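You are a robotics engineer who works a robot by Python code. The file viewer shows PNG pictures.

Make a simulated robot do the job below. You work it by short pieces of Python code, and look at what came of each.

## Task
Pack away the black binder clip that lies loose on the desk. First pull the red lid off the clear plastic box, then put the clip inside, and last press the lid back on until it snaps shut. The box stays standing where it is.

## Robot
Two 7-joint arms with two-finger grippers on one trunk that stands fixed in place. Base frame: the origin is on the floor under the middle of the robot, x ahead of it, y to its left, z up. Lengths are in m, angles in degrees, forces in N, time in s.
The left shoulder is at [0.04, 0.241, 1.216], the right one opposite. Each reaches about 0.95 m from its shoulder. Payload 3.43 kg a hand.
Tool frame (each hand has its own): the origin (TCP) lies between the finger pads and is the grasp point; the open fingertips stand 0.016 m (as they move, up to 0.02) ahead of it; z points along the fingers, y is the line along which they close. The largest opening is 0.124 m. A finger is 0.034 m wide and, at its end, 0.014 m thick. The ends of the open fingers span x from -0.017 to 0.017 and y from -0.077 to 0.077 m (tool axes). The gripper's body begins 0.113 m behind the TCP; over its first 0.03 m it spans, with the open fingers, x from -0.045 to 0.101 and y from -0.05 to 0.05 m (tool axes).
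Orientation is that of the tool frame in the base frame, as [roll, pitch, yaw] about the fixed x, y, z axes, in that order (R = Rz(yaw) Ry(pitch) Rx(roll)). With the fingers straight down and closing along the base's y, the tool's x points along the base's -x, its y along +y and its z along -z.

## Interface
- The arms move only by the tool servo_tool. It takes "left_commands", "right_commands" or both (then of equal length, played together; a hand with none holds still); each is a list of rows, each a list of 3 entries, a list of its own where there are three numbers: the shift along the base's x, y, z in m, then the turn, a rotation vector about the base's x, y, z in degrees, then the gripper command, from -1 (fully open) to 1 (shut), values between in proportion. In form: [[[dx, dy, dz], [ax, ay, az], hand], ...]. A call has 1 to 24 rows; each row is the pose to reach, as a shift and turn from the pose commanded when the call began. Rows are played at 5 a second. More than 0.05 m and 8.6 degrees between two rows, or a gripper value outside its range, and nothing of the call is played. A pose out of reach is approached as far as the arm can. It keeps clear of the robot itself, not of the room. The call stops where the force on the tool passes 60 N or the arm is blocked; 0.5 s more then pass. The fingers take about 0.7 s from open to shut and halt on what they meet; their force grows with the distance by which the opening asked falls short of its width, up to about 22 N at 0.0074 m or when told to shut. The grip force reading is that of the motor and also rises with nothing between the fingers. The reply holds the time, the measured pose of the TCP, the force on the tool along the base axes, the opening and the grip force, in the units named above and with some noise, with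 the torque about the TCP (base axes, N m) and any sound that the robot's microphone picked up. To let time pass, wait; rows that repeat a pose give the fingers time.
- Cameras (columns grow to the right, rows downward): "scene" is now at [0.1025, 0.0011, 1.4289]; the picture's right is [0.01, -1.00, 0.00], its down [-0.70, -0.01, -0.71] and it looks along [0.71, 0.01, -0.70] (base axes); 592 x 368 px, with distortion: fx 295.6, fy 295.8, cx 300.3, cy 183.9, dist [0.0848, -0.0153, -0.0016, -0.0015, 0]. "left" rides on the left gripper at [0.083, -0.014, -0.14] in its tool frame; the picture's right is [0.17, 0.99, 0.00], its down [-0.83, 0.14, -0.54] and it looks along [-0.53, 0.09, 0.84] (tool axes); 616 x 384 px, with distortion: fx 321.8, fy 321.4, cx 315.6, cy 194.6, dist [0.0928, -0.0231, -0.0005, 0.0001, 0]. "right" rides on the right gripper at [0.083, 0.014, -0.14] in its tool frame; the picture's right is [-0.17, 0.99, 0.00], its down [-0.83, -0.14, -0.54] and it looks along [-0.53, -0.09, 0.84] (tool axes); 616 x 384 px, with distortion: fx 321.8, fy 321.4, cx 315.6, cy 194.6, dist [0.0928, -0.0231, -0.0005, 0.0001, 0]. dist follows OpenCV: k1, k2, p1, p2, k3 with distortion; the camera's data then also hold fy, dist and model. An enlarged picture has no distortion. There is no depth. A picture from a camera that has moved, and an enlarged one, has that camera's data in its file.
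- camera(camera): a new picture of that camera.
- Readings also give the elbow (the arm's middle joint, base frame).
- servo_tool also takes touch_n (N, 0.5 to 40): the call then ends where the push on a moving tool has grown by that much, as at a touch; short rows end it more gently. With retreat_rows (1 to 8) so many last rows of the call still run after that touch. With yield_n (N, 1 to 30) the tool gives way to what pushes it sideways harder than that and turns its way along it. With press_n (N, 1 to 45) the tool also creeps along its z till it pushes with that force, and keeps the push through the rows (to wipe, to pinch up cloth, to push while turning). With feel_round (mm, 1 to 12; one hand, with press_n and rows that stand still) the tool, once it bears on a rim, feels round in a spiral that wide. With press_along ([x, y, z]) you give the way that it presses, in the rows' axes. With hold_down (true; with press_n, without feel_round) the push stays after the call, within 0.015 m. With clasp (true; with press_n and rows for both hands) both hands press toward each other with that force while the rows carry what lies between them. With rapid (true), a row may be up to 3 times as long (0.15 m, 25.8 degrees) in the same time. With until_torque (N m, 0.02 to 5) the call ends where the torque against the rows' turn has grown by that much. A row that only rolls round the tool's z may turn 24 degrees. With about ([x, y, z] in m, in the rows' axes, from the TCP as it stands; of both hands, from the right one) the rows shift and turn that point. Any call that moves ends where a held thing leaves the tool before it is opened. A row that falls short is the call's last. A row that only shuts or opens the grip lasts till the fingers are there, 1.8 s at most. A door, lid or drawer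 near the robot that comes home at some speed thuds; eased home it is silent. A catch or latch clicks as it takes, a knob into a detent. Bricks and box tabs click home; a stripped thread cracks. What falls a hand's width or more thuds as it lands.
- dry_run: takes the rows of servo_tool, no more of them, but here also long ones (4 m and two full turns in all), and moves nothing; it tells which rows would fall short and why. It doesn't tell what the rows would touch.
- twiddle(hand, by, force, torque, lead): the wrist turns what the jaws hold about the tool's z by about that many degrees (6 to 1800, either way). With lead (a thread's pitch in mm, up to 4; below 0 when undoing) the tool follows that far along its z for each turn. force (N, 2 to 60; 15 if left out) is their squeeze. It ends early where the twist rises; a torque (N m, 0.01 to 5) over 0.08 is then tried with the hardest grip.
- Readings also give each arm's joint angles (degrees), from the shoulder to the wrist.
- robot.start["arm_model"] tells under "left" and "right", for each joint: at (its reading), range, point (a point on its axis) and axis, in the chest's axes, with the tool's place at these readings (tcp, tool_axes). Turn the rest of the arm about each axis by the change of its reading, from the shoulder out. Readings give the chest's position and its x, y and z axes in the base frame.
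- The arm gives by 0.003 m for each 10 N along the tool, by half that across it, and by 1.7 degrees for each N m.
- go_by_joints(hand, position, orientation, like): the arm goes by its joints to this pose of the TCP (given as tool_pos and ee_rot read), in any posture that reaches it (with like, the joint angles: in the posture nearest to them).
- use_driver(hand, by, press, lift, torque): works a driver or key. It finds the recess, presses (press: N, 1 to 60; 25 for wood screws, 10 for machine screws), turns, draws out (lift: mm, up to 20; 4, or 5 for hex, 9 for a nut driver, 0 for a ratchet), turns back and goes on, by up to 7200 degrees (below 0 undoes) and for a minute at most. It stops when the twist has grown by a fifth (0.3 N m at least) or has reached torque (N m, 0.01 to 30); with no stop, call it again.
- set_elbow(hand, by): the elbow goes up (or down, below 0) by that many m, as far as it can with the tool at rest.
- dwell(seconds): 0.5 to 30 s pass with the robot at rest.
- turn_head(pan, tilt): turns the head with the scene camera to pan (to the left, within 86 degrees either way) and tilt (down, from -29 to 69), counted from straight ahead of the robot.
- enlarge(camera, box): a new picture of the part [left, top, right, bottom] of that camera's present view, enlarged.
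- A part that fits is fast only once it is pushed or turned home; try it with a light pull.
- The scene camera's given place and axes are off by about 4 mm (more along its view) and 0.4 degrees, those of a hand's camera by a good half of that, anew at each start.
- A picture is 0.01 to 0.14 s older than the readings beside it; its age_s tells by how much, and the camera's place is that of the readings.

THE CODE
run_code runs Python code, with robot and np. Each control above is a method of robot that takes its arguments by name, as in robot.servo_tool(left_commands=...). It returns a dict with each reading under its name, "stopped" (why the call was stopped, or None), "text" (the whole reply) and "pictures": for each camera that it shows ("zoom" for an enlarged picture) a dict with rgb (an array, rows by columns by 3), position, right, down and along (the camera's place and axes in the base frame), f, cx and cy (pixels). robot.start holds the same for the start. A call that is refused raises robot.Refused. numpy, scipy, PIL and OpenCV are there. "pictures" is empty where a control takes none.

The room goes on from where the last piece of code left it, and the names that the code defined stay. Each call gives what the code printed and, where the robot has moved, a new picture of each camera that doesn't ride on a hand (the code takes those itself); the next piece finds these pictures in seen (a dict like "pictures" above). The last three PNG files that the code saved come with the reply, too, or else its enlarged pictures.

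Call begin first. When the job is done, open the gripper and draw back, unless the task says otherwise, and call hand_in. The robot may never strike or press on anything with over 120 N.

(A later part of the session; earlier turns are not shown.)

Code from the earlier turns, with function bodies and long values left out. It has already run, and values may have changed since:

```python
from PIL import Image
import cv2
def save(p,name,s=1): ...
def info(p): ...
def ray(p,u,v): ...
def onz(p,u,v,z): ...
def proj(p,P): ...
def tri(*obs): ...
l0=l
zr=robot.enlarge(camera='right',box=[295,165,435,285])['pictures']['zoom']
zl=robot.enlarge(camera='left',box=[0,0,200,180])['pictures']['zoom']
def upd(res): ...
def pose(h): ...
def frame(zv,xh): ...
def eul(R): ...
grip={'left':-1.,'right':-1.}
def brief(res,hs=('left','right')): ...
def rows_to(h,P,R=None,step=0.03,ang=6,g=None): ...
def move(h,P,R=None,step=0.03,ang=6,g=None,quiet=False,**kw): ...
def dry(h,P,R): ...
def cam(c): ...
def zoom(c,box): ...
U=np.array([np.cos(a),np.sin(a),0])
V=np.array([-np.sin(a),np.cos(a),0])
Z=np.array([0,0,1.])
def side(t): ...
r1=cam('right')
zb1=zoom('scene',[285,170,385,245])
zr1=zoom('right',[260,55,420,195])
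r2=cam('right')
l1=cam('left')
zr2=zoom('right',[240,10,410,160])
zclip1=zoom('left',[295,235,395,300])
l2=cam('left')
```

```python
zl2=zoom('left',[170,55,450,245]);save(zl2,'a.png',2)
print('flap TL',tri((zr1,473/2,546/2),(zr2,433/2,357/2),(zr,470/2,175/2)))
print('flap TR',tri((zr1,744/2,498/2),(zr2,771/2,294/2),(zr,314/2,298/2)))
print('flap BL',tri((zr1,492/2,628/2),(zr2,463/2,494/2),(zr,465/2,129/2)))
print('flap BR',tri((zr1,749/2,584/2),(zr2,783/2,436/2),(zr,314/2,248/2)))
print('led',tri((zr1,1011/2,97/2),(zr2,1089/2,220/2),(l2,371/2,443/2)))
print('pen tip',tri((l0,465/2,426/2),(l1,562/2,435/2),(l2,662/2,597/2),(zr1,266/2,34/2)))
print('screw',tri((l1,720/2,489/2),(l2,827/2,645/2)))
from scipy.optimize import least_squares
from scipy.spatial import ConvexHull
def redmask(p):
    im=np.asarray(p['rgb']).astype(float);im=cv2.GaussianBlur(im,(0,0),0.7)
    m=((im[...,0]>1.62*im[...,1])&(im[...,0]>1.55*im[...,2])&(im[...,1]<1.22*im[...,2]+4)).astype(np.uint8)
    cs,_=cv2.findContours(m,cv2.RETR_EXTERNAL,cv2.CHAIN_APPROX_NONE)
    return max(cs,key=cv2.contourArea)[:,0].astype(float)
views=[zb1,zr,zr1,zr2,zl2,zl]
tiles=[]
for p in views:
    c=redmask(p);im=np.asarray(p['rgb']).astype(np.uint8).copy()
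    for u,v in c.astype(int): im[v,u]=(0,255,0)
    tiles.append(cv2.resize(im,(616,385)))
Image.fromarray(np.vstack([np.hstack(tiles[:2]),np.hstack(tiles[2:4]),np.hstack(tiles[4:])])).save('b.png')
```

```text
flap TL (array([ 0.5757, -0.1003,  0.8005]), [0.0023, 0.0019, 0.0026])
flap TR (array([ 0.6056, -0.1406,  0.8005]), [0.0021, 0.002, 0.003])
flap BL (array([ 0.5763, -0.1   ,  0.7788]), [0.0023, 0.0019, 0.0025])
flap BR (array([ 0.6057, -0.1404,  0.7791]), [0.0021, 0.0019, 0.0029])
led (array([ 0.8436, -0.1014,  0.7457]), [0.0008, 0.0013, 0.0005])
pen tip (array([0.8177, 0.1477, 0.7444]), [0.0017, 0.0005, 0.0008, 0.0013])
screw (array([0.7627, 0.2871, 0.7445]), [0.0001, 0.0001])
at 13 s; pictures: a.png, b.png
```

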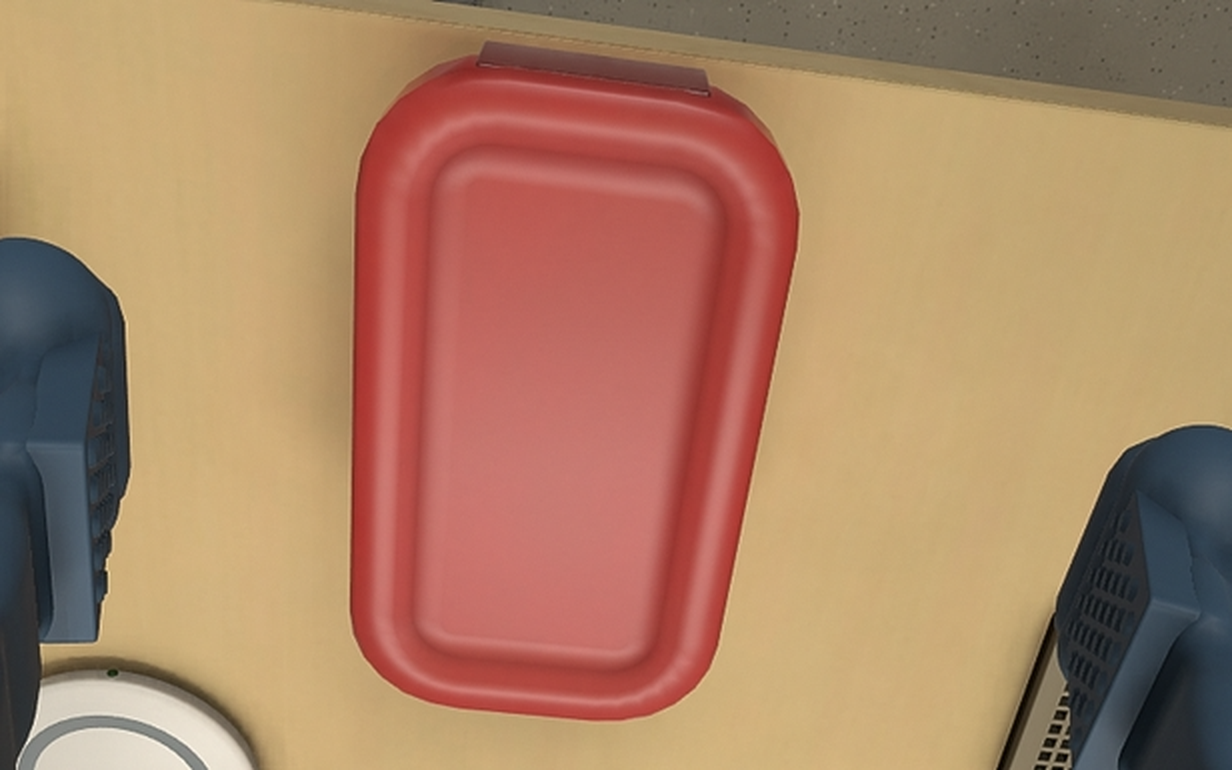

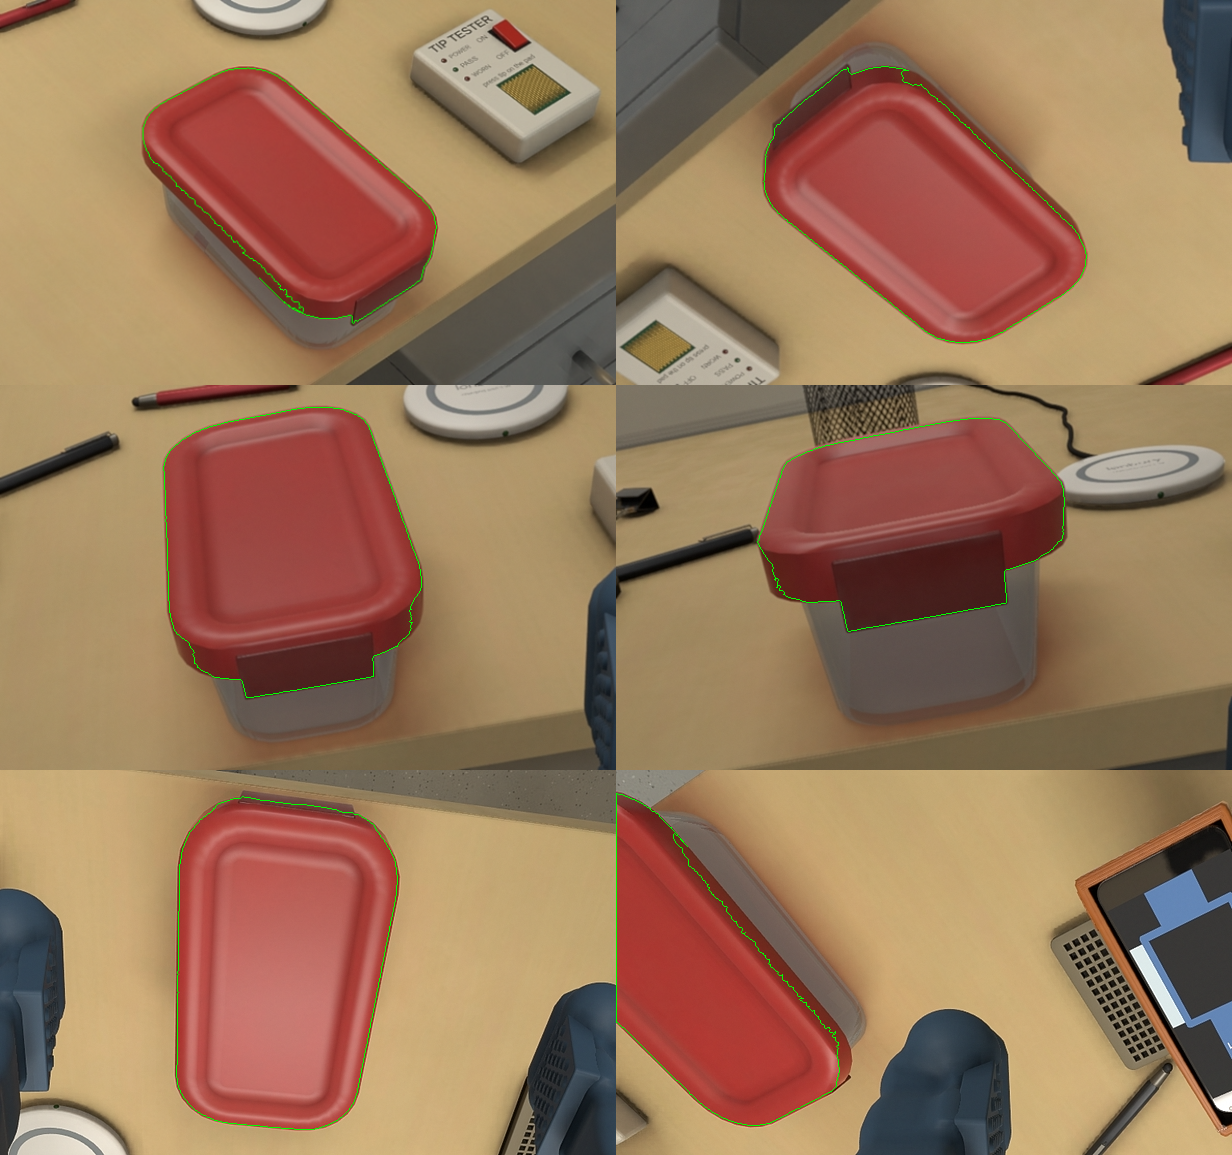

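```python
print('flap TL/TR with left cam',tri((zr2,433/2,357/2),(zl2,711/2,96/2),(zr1,473/2,546/2)),tri((zr2,771/2,294/2),(zl2,477/2,66/2),(zr1,744/2,498/2)))
def rect(p,z):
    c=redmask(p);P=np.array([onz(p,u,v,z) for u,v in c])
    (cx,cy),(w,h),an=cv2.minAreaRect((P[:,:2]*1000).astype(np.float32));return np.round([cx,cy,w,h,an],1)
for zz in (0.798,0.801,0.804): print(zz,rect(zl2,zz),rect(l2,zz))
def uv(P,C=np.array([0.657,-0.072,0])): 
    P=np.array(P)-C;return np.round([P@U,P@V,P[2]],4)
def onplane(p,u,v,P0,n):
    o,d=ray(p,u,v);return o+d*((np.array(P0)-o)@n)/(d@n)
F=np.array([0.5906,-0.1204,0.8])
for nm,u,v,off in [('skirt L top',286,312,0.022),('skirt L bot',307,412,0.022),('skirt R top',897,210,0.022),('skirt R bot',902,303,0.022),('body L top',373,437,0.025),('body L bot',450,650,0.03),('body R top',846,350,0.025),('body R bot',839,585,0.03),('bottom',650,665,0.015),('skirt bot front',446,433,0.002)]:
    print(nm,uv(onplane(zr2,u/2,v/2,F+off*U,U)))
print('desk edge',uv(onz(zr2,230/2,768/2,0.74)),uv(onz(zr2,1225/2,597/2,0.74)),uv(onz(zl2,1232/2,127/2,0.74)),uv(onz(zl2,300/2,3/2,0.74)))
print('body bottom',uv(onz(zr2,650/2,665/2,0.74)), [uv(onz(zl,u/2,v/2,0.74)) for u,v in [(215,135),(350,305),(485,465)]])
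print('tester',[uv(onz(l2,u/2,v/2,0.765)) for u,v in [(283,186),(125,168),(175,343)]])
```

```text
flap TL/TR with left cam (array([ 0.5735, -0.1041,  0.8031]), [0.001, 0.0004, 0.0008]) (array([ 0.6035, -0.1435,  0.803 ]), [0.0007, 0.0003, 0.0007])
0.798 [658.3 -72.2 177.1  99.1  36.9] [657.9 -72.6 176.2  97.8  36.8]
0.801 [657.1 -73.1 175.3  98.   36.9] [656.7 -73.6 174.4  96.8  36.8]
0.804 [655.9 -74.1 173.5  97.   36.9] [655.5 -74.5 172.6  95.8  36.8]
skirt L top [-0.0602  0.0471  0.8069]
skirt L bot [-0.0602  0.0478  0.7908]
skirt R top [-0.0602 -0.0497  0.8056]
skirt R bot [-0.0602 -0.0497  0.7915]
body L top [-0.0572  0.0386  0.7839]
body L bot [-0.0522  0.0347  0.7411]
body R top [-0.0572 -0.0407  0.7847]
body R bot [-0.0522 -0.037   0.7415]
bottom [-0.0672 -0.0015  0.7392]
skirt bot front [-0.0802  0.0237  0.79  ]
desk edge [-0.0824  0.0723  0.74  ] [-0.0773 -0.0974  0.74  ] [-0.0869  0.1635  0.74  ] [-0.0784 -0.0776  0.74  ]
body bottom [-0.0688 -0.0015  0.74  ] [array([-0.057,  0.032,  0.74 ]), array([-0.0068,  0.0329,  0.74  ]), array([0.0475, 0.0362, 0.74  ])]
tester [array([-0.0337, -0.157 ,  0.765 ]), array([-0.029 , -0.2263,  0.765 ]), array([ 0.0652, -0.2244,  0.765 ])]
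at 13 s; pictures: none, as the robot has not moved
```

```python
a=np.radians(36.9);U=np.array([np.cos(a),np.sin(a),0]);V=np.array([-np.sin(a),np.cos(a),0])
C=np.array([0.6563,-0.0740,0.])
def B(u,v,z): return C+u*U+v*V+z*Z
def uv(P): 
    P=np.array(P)-C;return np.round([P@U,P@V,P[2]],4)
def gw(w): return float(1-2*w/0.124)
def setgrip(h,g,n=1,quiet=False):
    grip[h]=g
    res=upd(robot.servo_tool(**{h+'_commands':[[[0,0,0],[0,0,0],g]]*n}))
    if not quiet: brief(res,(h,))
    return res
f0=zoom('scene',[345,230,465,330]);save(f0,'a.png',2)
setgrip('right',gw(0.076),3)
f1=zoom('scene',[345,230,465,330]);save(f1,'b.png',2)
r3=cam('right');save(r3,'c.png',2)
```

```text
t 14.3 stopped None
  right [0.4849, -0.1826, 0.7842] [-179.9, -86.8, 34.6] F [0.1, -0.3, 0.1] M [0.0, -0.01, -0.01] w 0.076 gf 0.1 q [-7.4, 44.6, -35.4, 101.8, -139.8, -20.3, 2.0] el [0.0324, -0.4847, 0.9384]
  > right joints allow a turn about the tool's z of: [190.0, -190.0]
at 14 s; pictures: scene, a.png, b.png, c.png
```

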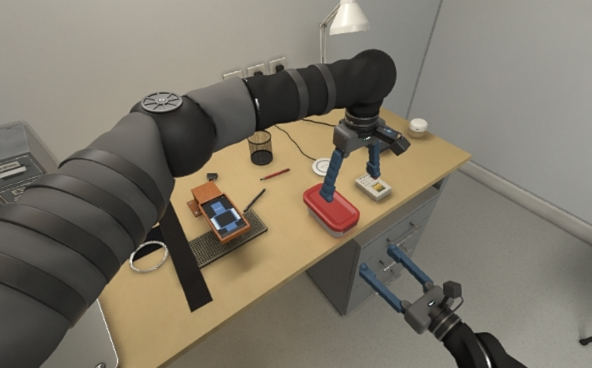

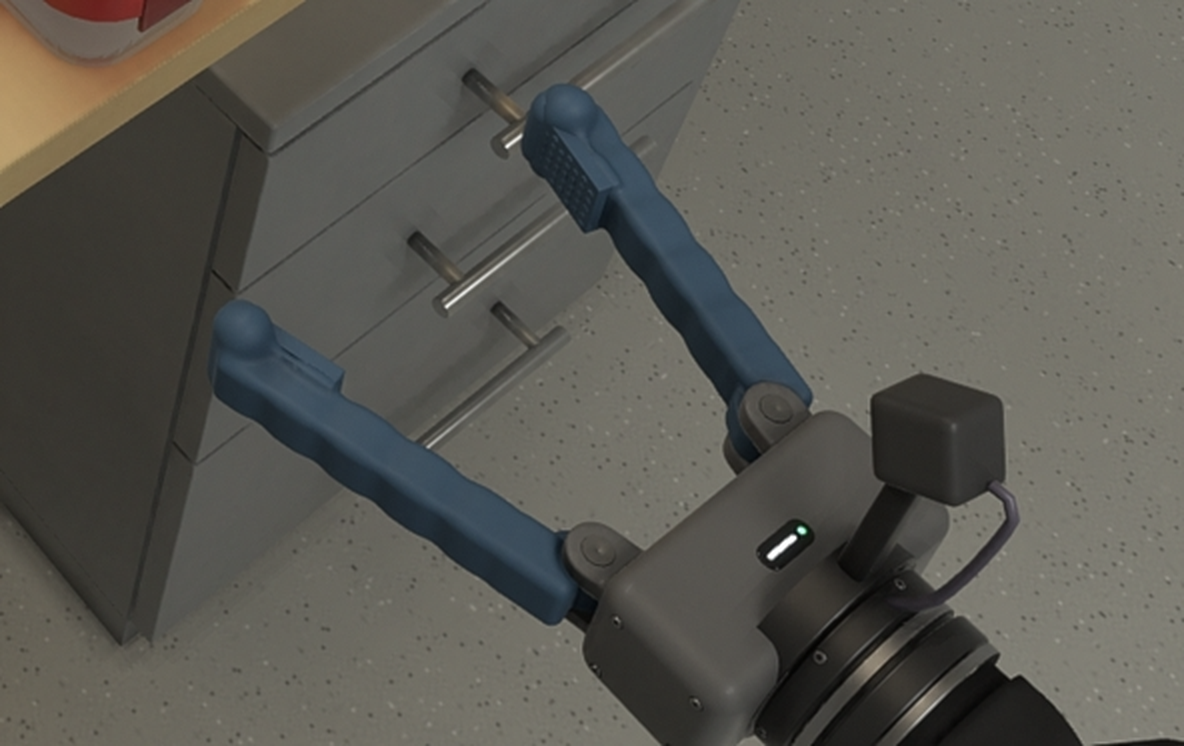

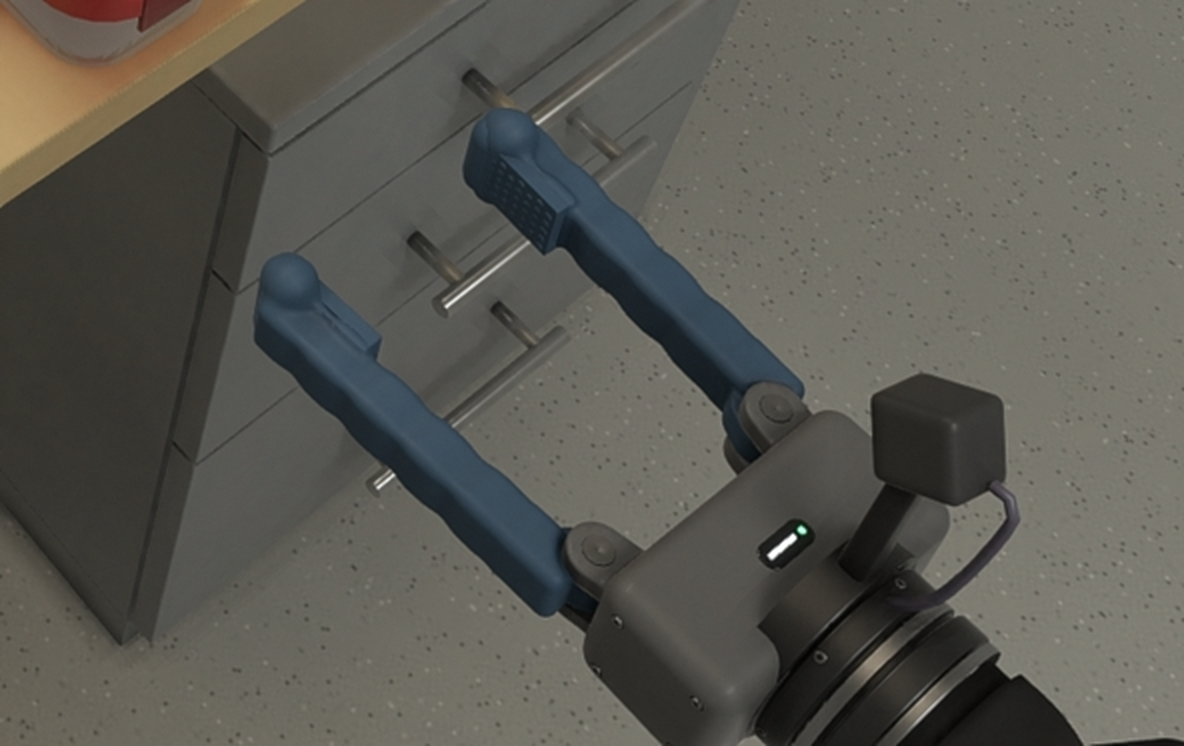

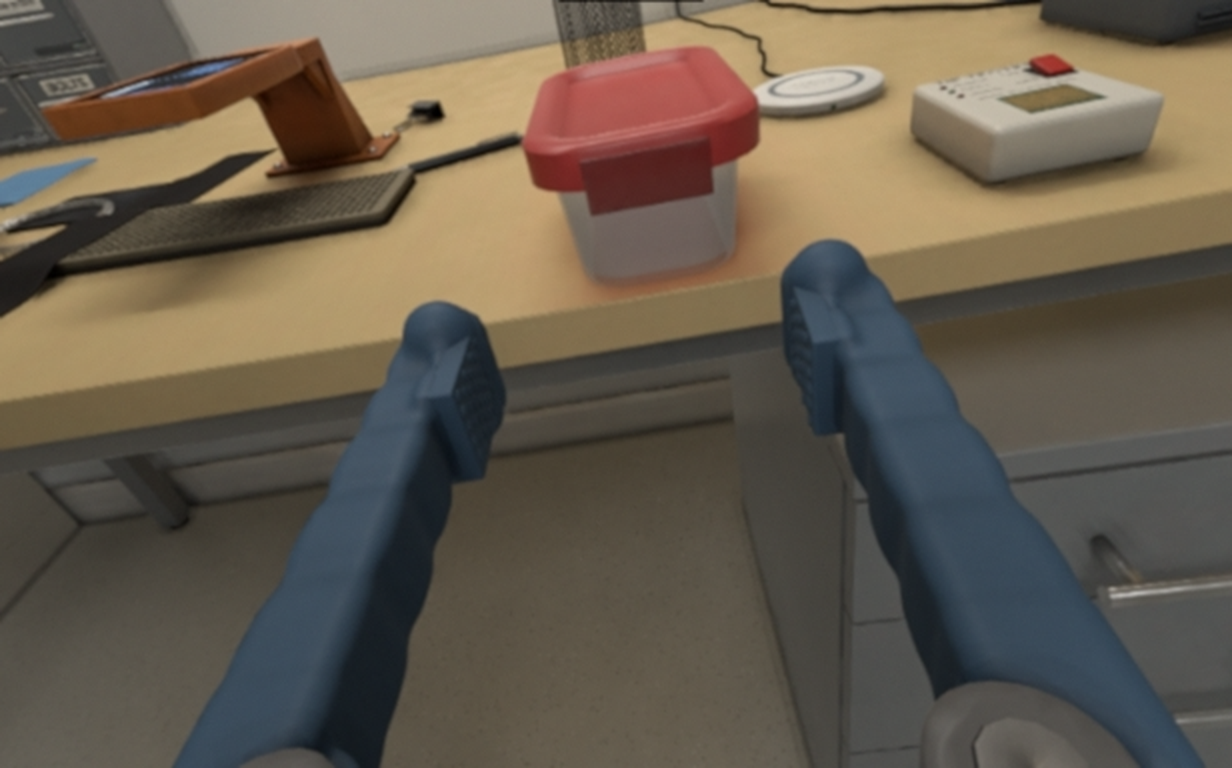

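```python
p0,R0=pose('right');M=R0.as_matrix()
def tool(P): return np.round(M.T@(P-p0),4)
print('w=.076 pad rear top',tri((r3,815/2,345/2),(f1,556/2,212/2)),tool(tri((r3,815/2,345/2),(f1,556/2,212/2))[0]))
print('pad tip top',tool(tri((r3,797/2,290/2),(f1,494/2,155/2))[0]))
print('pad rear bottom',tool(tri((r3,818/2,435/2),(f1,544/2,252/2))[0]))
for xx in (0.010,0.012,0.014):
    print(xx,[tool(onplane(r3,u/2,v/2,p0+M[:,0]*xx,M[:,0])) for u,v in [(797,290),(815,345),(468,338),(448,400)]],[tool(onplane(r3,u/2,v/2,p0-M[:,0]*xx,M[:,0])) for u,v in [(818,435),(485,476)]])
    print(xx,[tool(onplane(r2,u/2,v/2,p0+M[:,0]*xx,M[:,0])) for u,v in [(898,278),(906,337),(380,355),(367,415)]])
```

```text
w=.076 pad rear top (array([ 0.4904, -0.2299,  0.7996]), [0.0008, 0.0008]) [ 0.0142  0.042  -0.0232]
pad tip top [0.0134 0.0435 0.004 ]
pad rear bottom [-0.0086  0.0423 -0.0235]
0.01 [array([0.01  , 0.0447, 0.0108]), array([ 0.01  ,  0.0427, -0.0172]), array([ 0.01  , -0.0415,  0.012 ]), array([ 0.01  , -0.0394, -0.0182])] [array([-0.01  ,  0.0417, -0.0229]), array([-0.01 , -0.036, -0.022])]
0.01 [array([0.01  , 0.0693, 0.0115]), array([ 0.01  ,  0.0615, -0.0168]), array([ 0.01  , -0.0645,  0.0123]), array([ 0.01  , -0.0574, -0.0172])]
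0.012 [array([0.012 , 0.0439, 0.0067]), array([ 0.012 ,  0.042 , -0.0205]), array([ 0.012 , -0.0399,  0.0079]), array([ 0.012 , -0.0379, -0.0215])] [array([-0.012 ,  0.0423, -0.0204]), array([-0.012 , -0.0371, -0.0194])]
0.012 [array([0.012 , 0.0678, 0.0074]), array([ 0.012 ,  0.0602, -0.0201]), array([ 0.012 , -0.0623,  0.0082]), array([ 0.012 , -0.0555, -0.0206])]
0.014 [array([0.014 , 0.0431, 0.0025]), array([ 0.014 ,  0.0412, -0.0239]), array([ 0.014 , -0.0383,  0.0037]), array([ 0.014 , -0.0364, -0.0248])] [array([-0.014 ,  0.0428, -0.0179]), array([-0.014 , -0.0382, -0.0169])]
0.014 [array([0.014 , 0.0663, 0.0033]), array([ 0.014 ,  0.059 , -0.0234]), array([ 0.014 , -0.0602,  0.0041]), array([ 0.014 , -0.0535, -0.0239])]
at 14 s; pictures: none, as the robot has not moved
```

```python
setgrip('right',-1,3,quiet=True)
Rr=frame(U,Z)
move('right',B(-0.125,0.002,0.765),Rr)
r4=cam('right');save(r4,'a.png',2)
move('right',B(-0.075,0.002,0.765),Rr,step=0.01,touch_n=4)
r5=cam('right');save(r5,'b.png',2)
l3=zoom('left',[170,20,450,245]);save(l3,'c.png',2)
```

```text
t 16.9 stopped None
  right [0.5563, -0.1473, 0.7672] [65.2, -89.7, 151.8] F [0.0, -0.9, 0.3] M [-0.01, 0.02, 0.03] w 0.1241 gf 0.1 q [9.5, 38.4, -47.7, 85.8, -141.3, -27.3, 10.2] el [0.1127, -0.4515, 0.9195]
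  > right joints allow a turn about the tool's z of: [180.0, -190.0]
t 19.5 stopped None
  right [0.5956, -0.1165, 0.7622] [-95.6, -89.6, -47.4] F [-0.5, -0.1, -0.2] M [0.05, 0.01, 0.0] w 0.1241 gf 0.1 q [16.7, 33.8, -52.6, 79.1, -138.1, -26.8, 8.9] el [0.1498, -0.4255, 0.9149]
  > right joints allow a turn about the tool's z of: [180.0, -190.0]
at 20 s; pictures: scene, a.png, b.png, c.png
```

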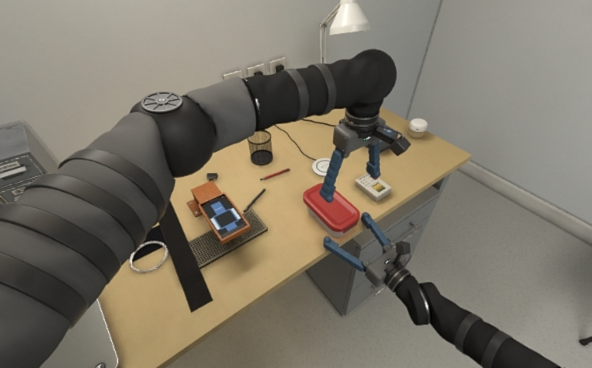

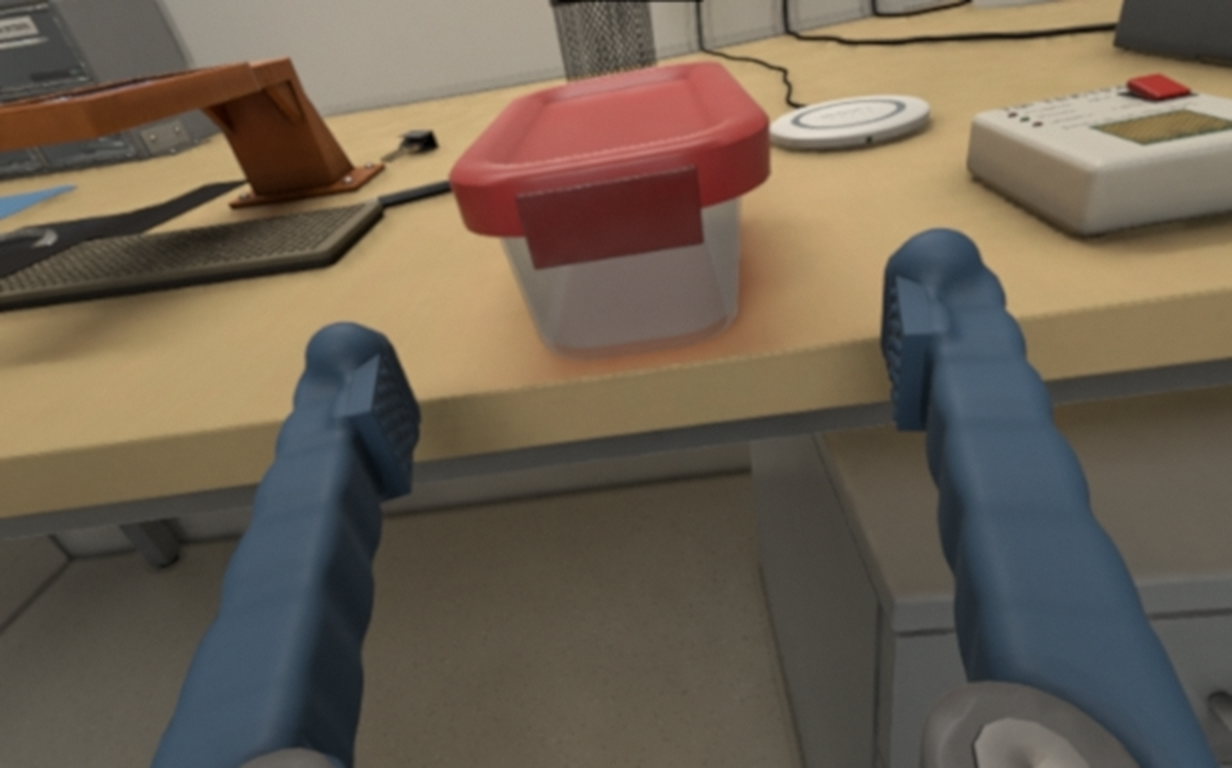

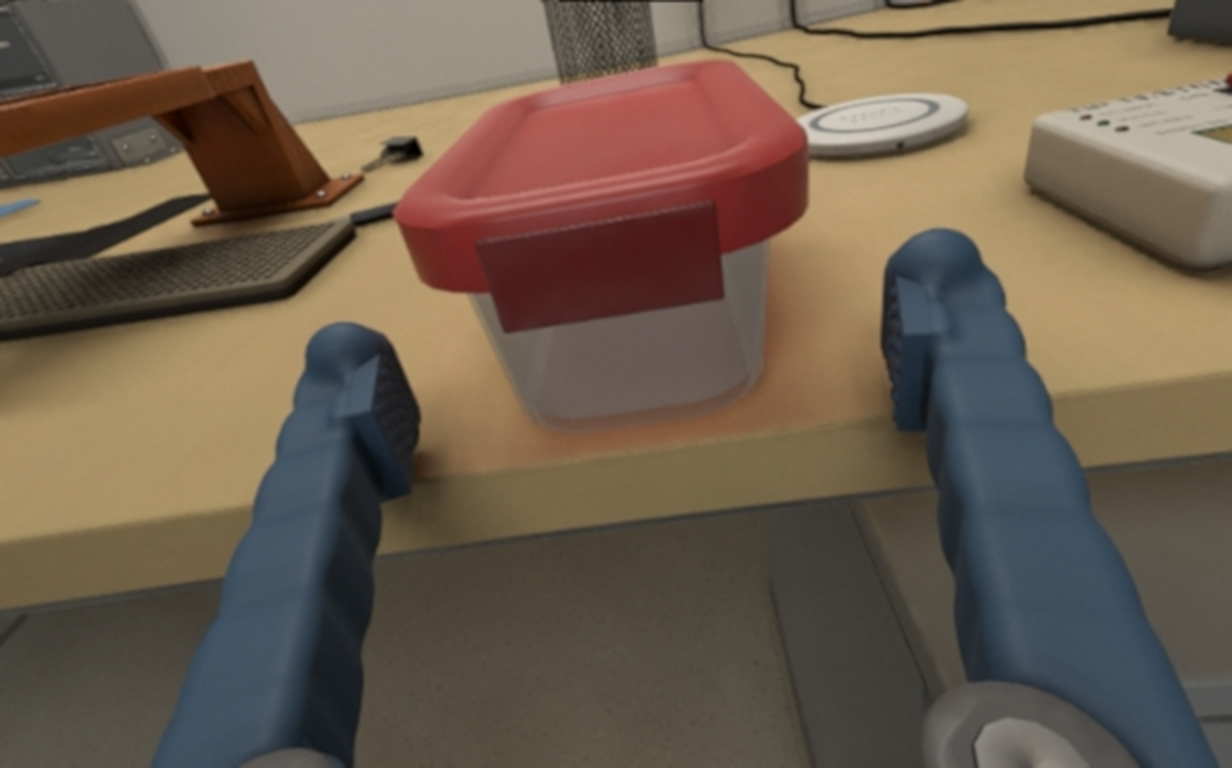

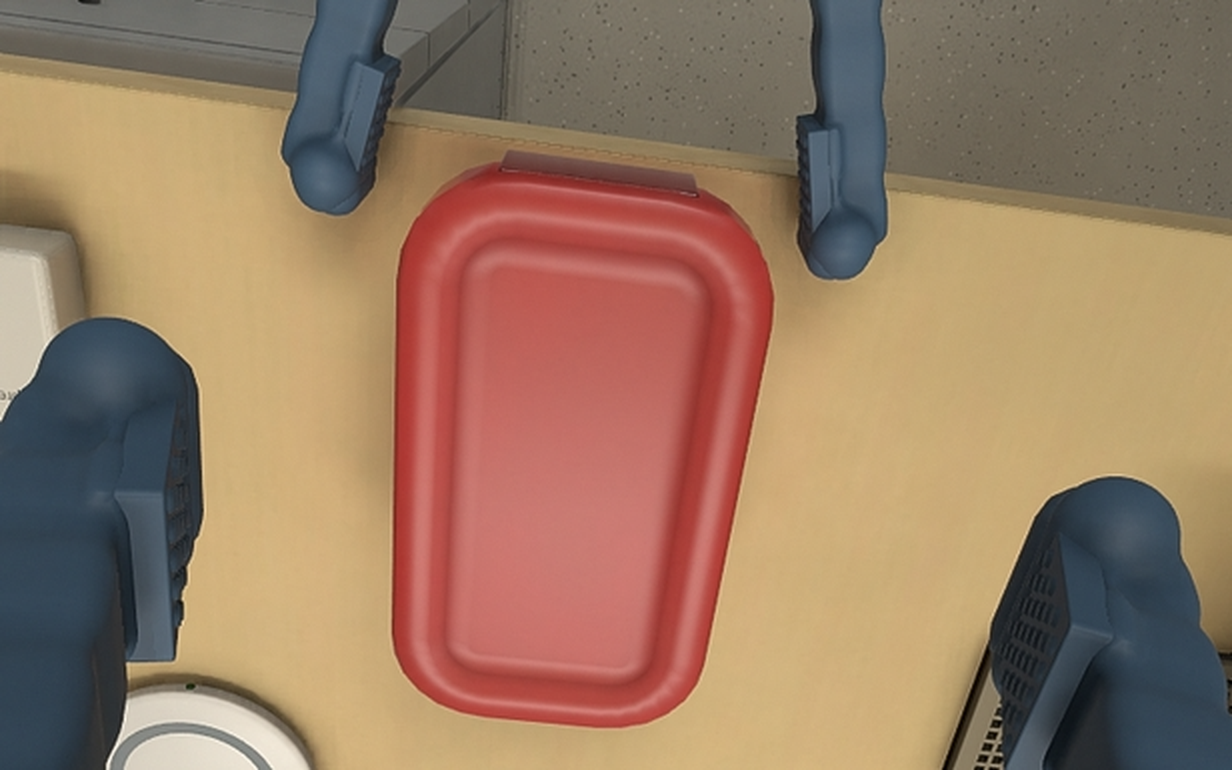

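```python
res=upd(robot.dwell(seconds=0.6));brief(res,('right',));print(uv(pose('right')[0]))
A=[uv(onz(l3,u/2,v/2,0.772)) for u,v in [(326,178),(838,244)]];print(A,(A[0]+A[1])/2)
print('flap in r5',[uv(onplane(r5,u/2,v/2,B(-0.089,0,0),U)) for u,v in [(478,244),(714,202),(505,332),(723,298)]])
print('flap in l3',[uv(onz(l3,u/2,v/2,0.803)) for u,v in [(500,170),(697,195)]])
move('right',B(-0.028,0.0015,0.763),Rr,step=0.01,touch_n=4)
res=upd(robot.dwell(seconds=0.6));brief(res,('right',));print(uv(pose('right')[0]))
setgrip('right',gw(0.092),3)
r6=cam('right');save(r6,'a.png',2)
l4=zoom('left',[170,20,450,245]);save(l4,'b.png',2)
save(zoom('scene',[285,170,425,290]),'c.png',2)
```

```text
t 20.1 stopped None
  right [0.5956, -0.1165, 0.7624] [-88.1, -89.8, -54.9] F [0.8, 0.0, 0.1] M [-0.03, 0.0, -0.02] w 0.1241 gf 0.1 q [16.7, 33.8, -52.6, 79.1, -138.2, -26.9, 8.8] el [0.1498, -0.4255, 0.9149]
[-0.0741  0.0025  0.7624]
[array([-0.0693, -0.0729,  0.772 ]), array([-0.0696,  0.0696,  0.772 ])] [-0.0694 -0.0017  0.772 ]
flap in r5 [array([-0.089 ,  0.0249,  0.8038]), array([-0.089 , -0.0227,  0.8042]), array([-0.089 ,  0.0251,  0.7838]), array([-0.089 , -0.0226,  0.7837])]
flap in l3 [array([-0.0843, -0.0235,  0.803 ]), array([-0.0846,  0.0254,  0.803 ])]
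t 22.4 stopped None
  right [0.6313, -0.0915, 0.7621] [-89.2, -89.8, -53.9] F [0.1, -0.2, 0.1] M [-0.01, 0.02, 0.03] w 0.1241 gf 0.0 q [22.5, 29.0, -55.3, 72.3, -138.4, -26.5, 10.0] el [0.1861, -0.3988, 0.9153]
  > right joints allow a turn about the tool's z of: [170.0, -190.0]
t 23.1 stopped None
  right [0.6316, -0.0913, 0.7624] [-90.9, -89.7, -52.3] F [-0.9, -0.7, -0.2] M [0.0, 0.0, -0.01] w 0.1241 gf 0.0 q [22.6, 29.0, -55.3, 72.3, -138.4, -26.5, 10.0] el [0.1861, -0.3988, 0.9153]
[-0.0301  0.001   0.7624]
t 24.1 stopped None
  right [0.6315, -0.0912, 0.7624] [153.0, -89.6, 63.8] F [0.5, -0.2, -0.4] M [-0.01, -0.03, -0.01] w 0.092 gf 0.1 q [22.5, 29.1, -55.2, 72.6, -138.5, -25.9, 9.4] el [0.1832, -0.3991, 0.9169]
  > right joints allow a turn about the tool's z of: [170.0, -190.0]
at 24 s; pictures: scene, a.png, b.png, c.png
```

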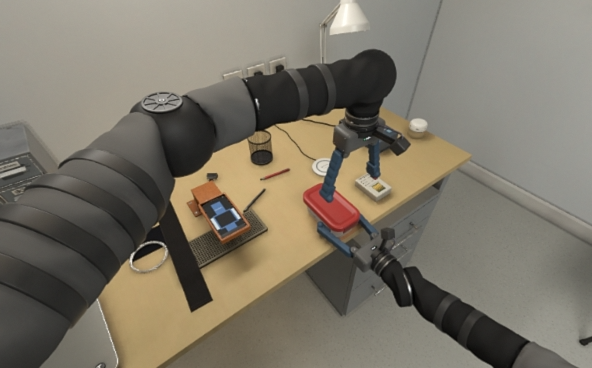

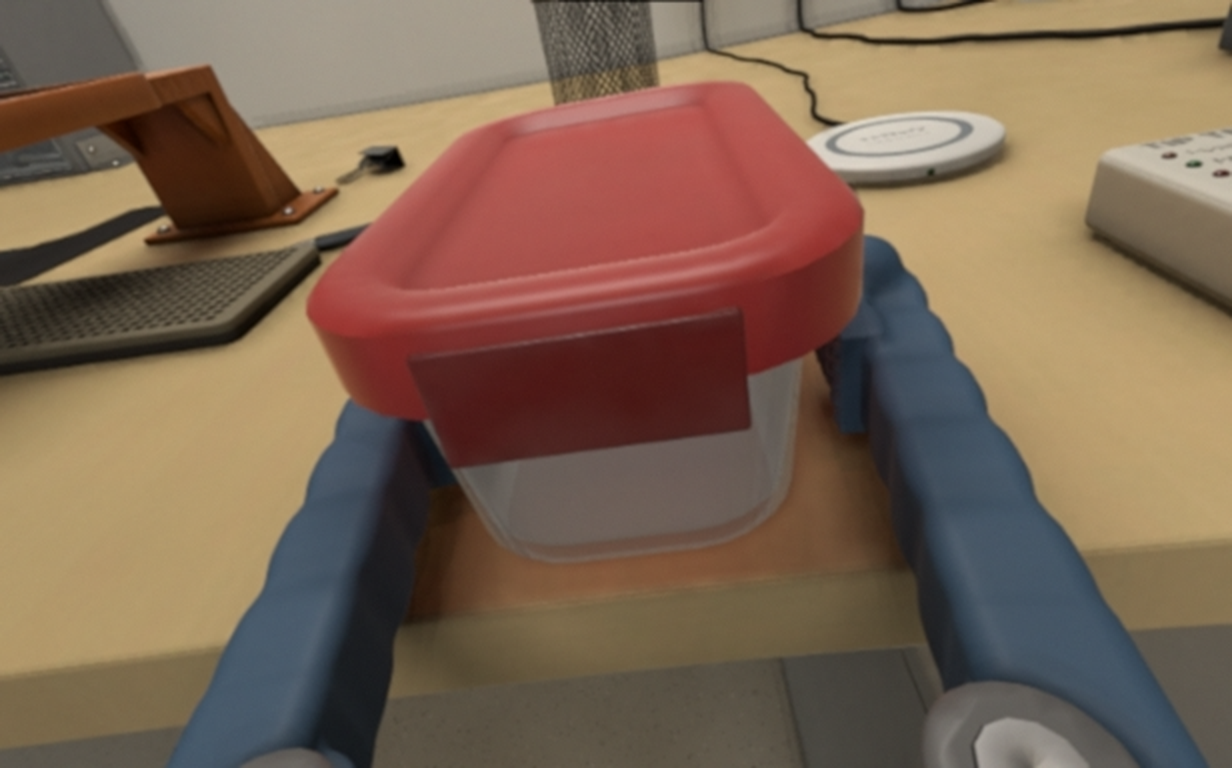

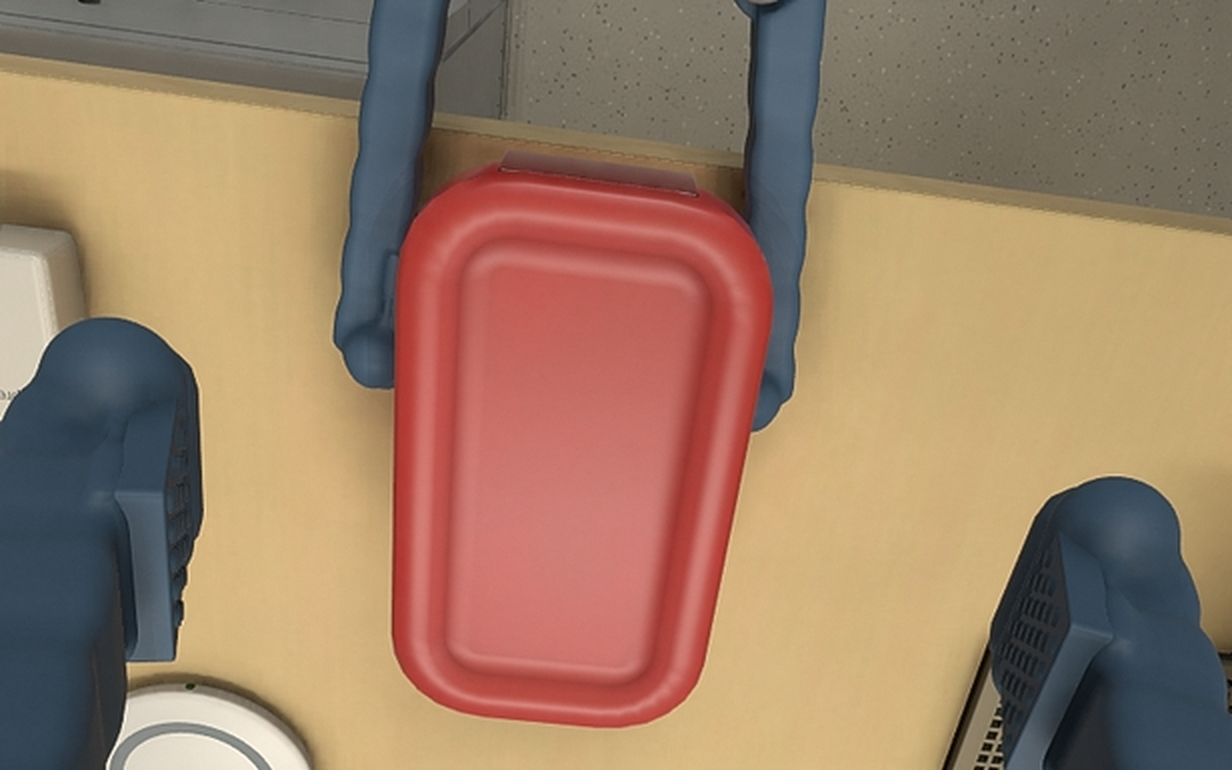

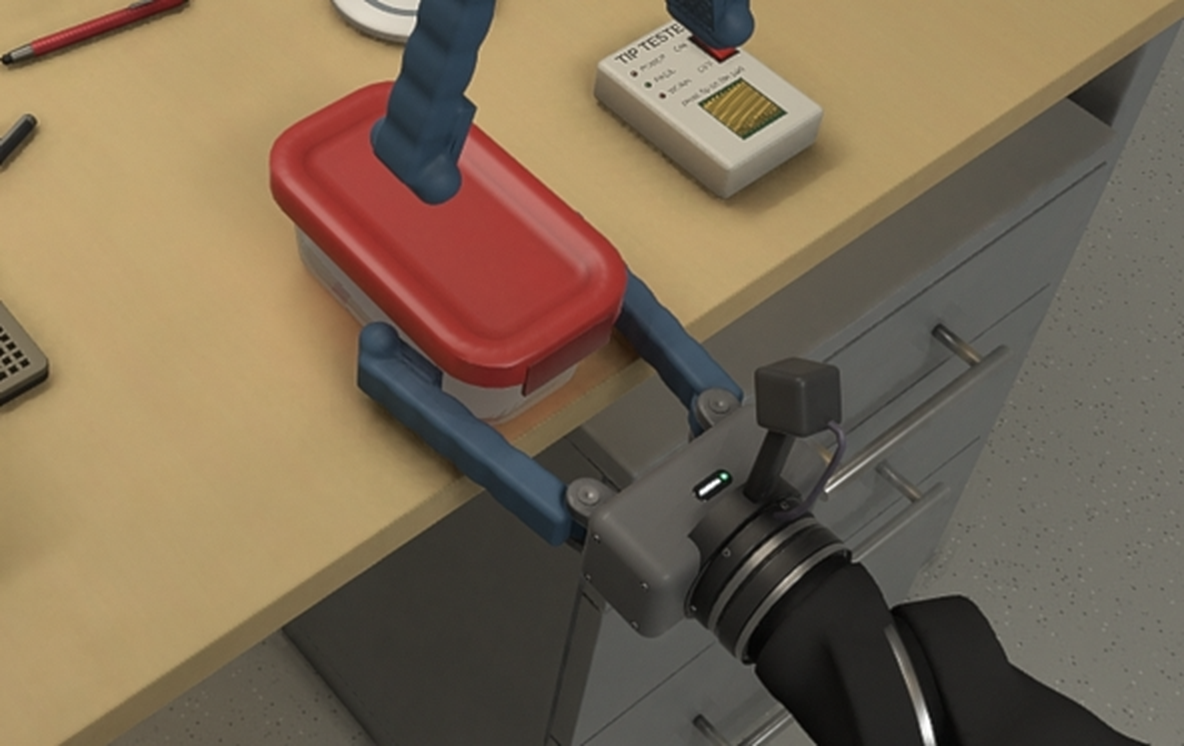

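```python
move('right',B(-0.014,0.0035,0.762),Rr,step=0.008,touch_n=4)
res=upd(robot.dwell(seconds=0.5));print(uv(pose('right')[0]))
rows=[[[0,0,0],[0,0,0],gw(w)] for w in (0.087,0.083,0.079,0.075,0.071,0.067)]+[[[0,0,0],[0,0,0],1.0]]*3
grip['right']=1.0
res=upd(robot.servo_tool(right_commands=rows));brief(res,('right',))
r7=cam('right');save(r7,'a.png',2)
l5=zoom('left',[170,20,450,245]);save(l5,'b.png',2)
print(rect(l5,0.802),rect(l4,0.802))
Rl=frame(-Z,-U)
for u_,z_ in [(-0.015,0.801),(-0.015,0.806),(0.0,0.801),(0.025,0.79)]:
    dry('left',B(u_,0.001,z_),Rl)
```

```text
t 25.3 stopped None
  right [0.6443, -0.0783, 0.7638] [12.2, -89.4, -155.3] F [-0.2, -0.1, -0.2] M [0.01, -0.02, 0.01] w 0.092 gf 0.1 q [24.4, 26.7, -56.2, 69.1, -138.4, -27.4, 10.3] el [0.1967, -0.3819, 0.9128]
  > right joints allow a turn about the tool's z of: [170.0, -200.0]
[-0.0121  0.0038  0.7638]
t 28.5 stopped None
  right [0.6442, -0.0782, 0.7639] [16.7, -89.6, -159.8] F [-0.2, -0.8, -0.7] M [-0.02, -0.03, -0.03] w 0.08 gf 21.8 q [24.4, 26.7, -56.1, 69.3, -138.4, -27.2, 10.1] el [0.1967, -0.3819, 0.9128]
  > right joints allow a turn about the tool's z of: [170.0, -200.0]
[656.7 -73.6 174.3  99.   37.6] [656.  -73.3 174.1  99.1  36.9]
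every row is in reach
every row is in reach
left hand would fall short: row 1 (row 1: joint 2 at its end (1 is at the shoulder); short by 0.023 m and 0.0 degrees; no clear posture reaches the last pose from here; it does with the tool turned by [-24.0, -18.0, 0.0] degrees about the base axes)
left hand would fall short: row 1 (row 1: joint 2 at its end (1 is at the shoulder); short by 0.056 m and 1.0 degrees; no clear posture reaches the last pose from here; it does with the tool turned by [-24.0, -18.0, 0.0] degrees about the base axes)
at 29 s; pictures: scene, a.png, b.png
```

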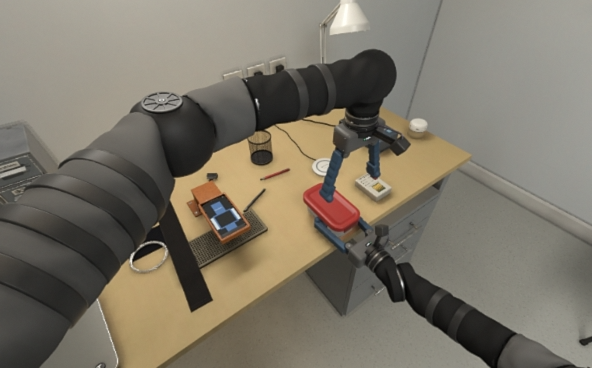

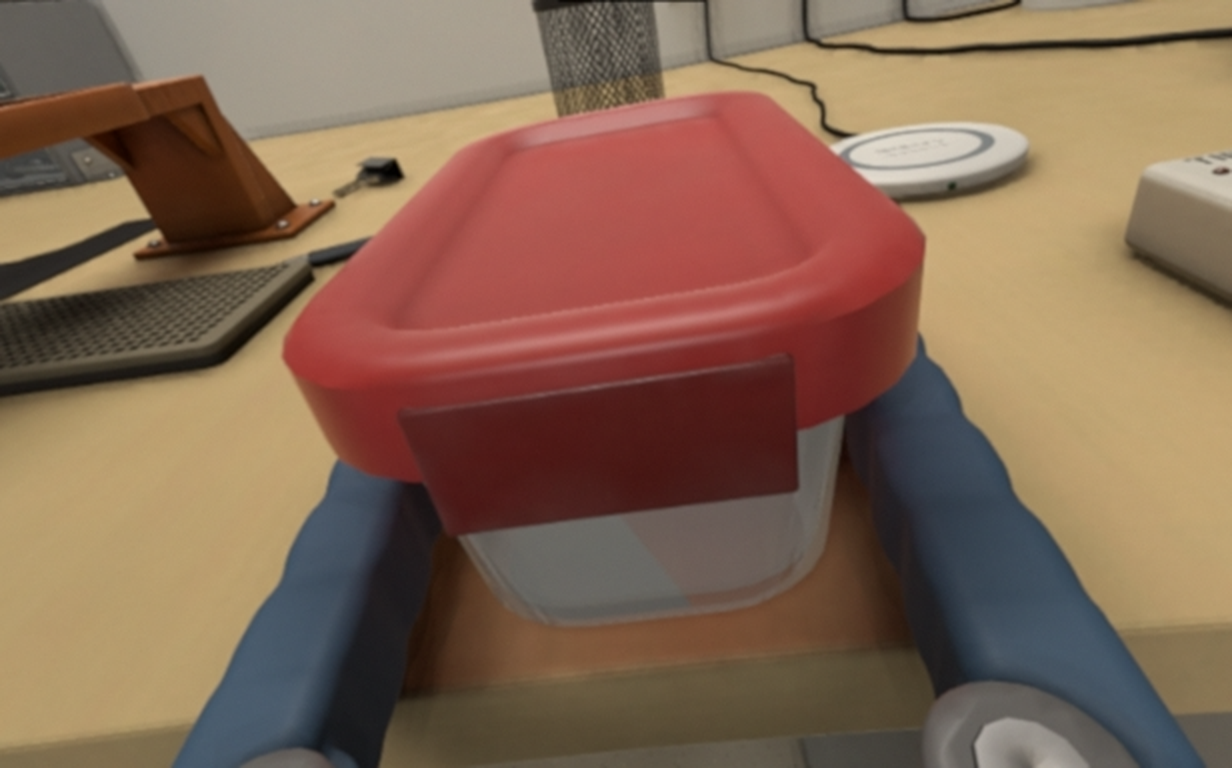

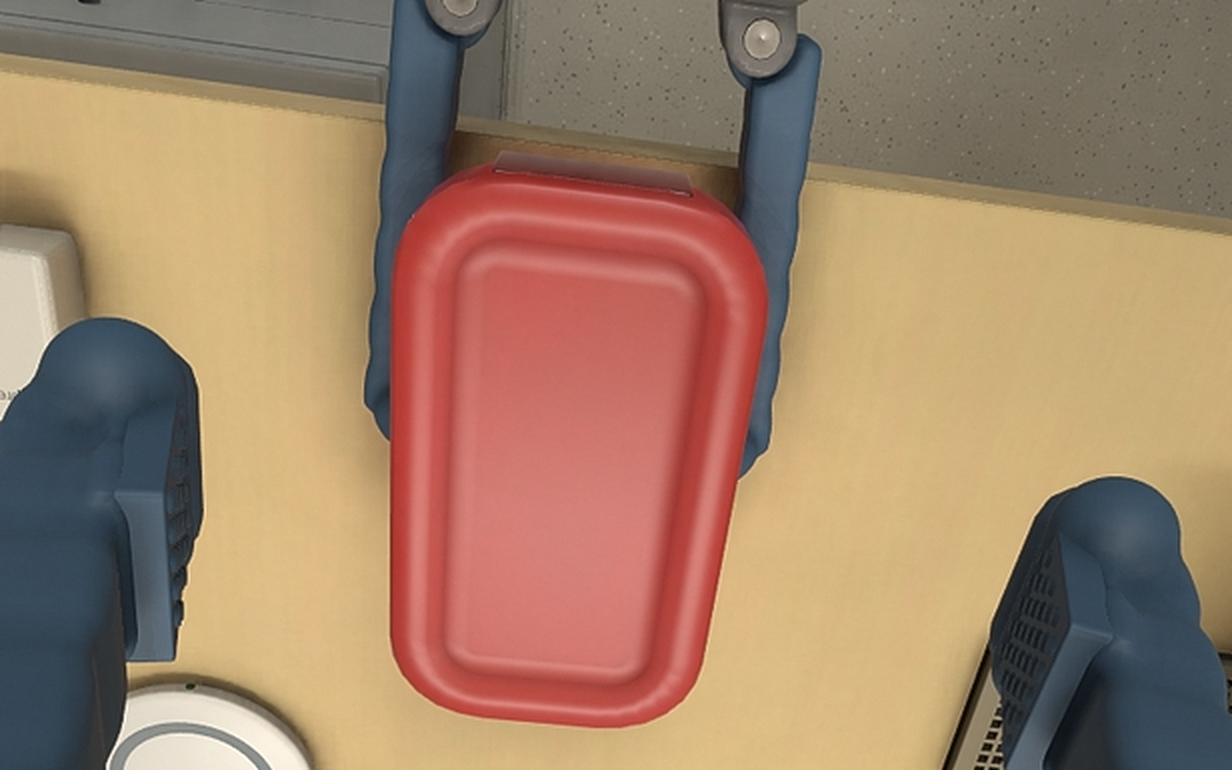

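```python
a=np.radians(37.5);U=np.array([np.cos(a),np.sin(a),0]);V=np.array([-np.sin(a),np.cos(a),0])
C=np.array([0.6567,-0.0736,0.])
def top(t,Uv=None):
    Uv=U if Uv is None else Uv
    t=np.radians(t);return frame(Uv*np.sin(t)-Z*np.cos(t),Uv)
move('left',B(-0.04,0.02,0.96),frame(-Z,V),ang=8,quiet=True)
move('left',B(-0.03,0.002,0.95),top(0),ang=8)
for t in (10,15,20):
    for u_ in (-0.015,0.0): 
        print(t,u_,end=' ');dry('left',B(u_,0.002,0.803),top(t))
move('left',B(-0.03,0.002,0.88),top(15))
l6=cam('left');save(l6,'a.png',2)
save(cam('right'),'b.png',2)
```

```text
t 34.5 stopped None
  left [0.6311, -0.0903, 0.9494] [-179.9, 0.0, 37.4] F [0.4, -1.0, 0.9] M [0.01, 0.0, 0.01] w 0.1241 gf 0.0 q [80.0, -11.6, -68.5, 40.5, 106.4, -120.2, -53.0] el [0.389, 0.1402, 1.1652]
  > left joints allow a turn about the tool's z of: [120.0, -230.0]
10 -0.015 every row is in reach
10 0.0 every row is in reach
15 -0.015 every row is in reach
15 0.0 every row is in reach
20 -0.015 every row is in reach
20 0.0 every row is in reach
t 35.6 stopped None
  left [0.6315, -0.0921, 0.8799] [180.0, -15.0, 37.5] F [-0.2, 0.5, -0.3] M [0.0, 0.0, -0.02] w 0.1241 gf 0.0 q [74.9, -11.7, -79.8, 47.9, 91.4, -111.0, -48.2] el [0.3838, 0.1377, 1.1282]
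  > left joints allow a turn about the tool's z of: [120.0, -220.0]
at 36 s; pictures: scene, a.png, b.png
```

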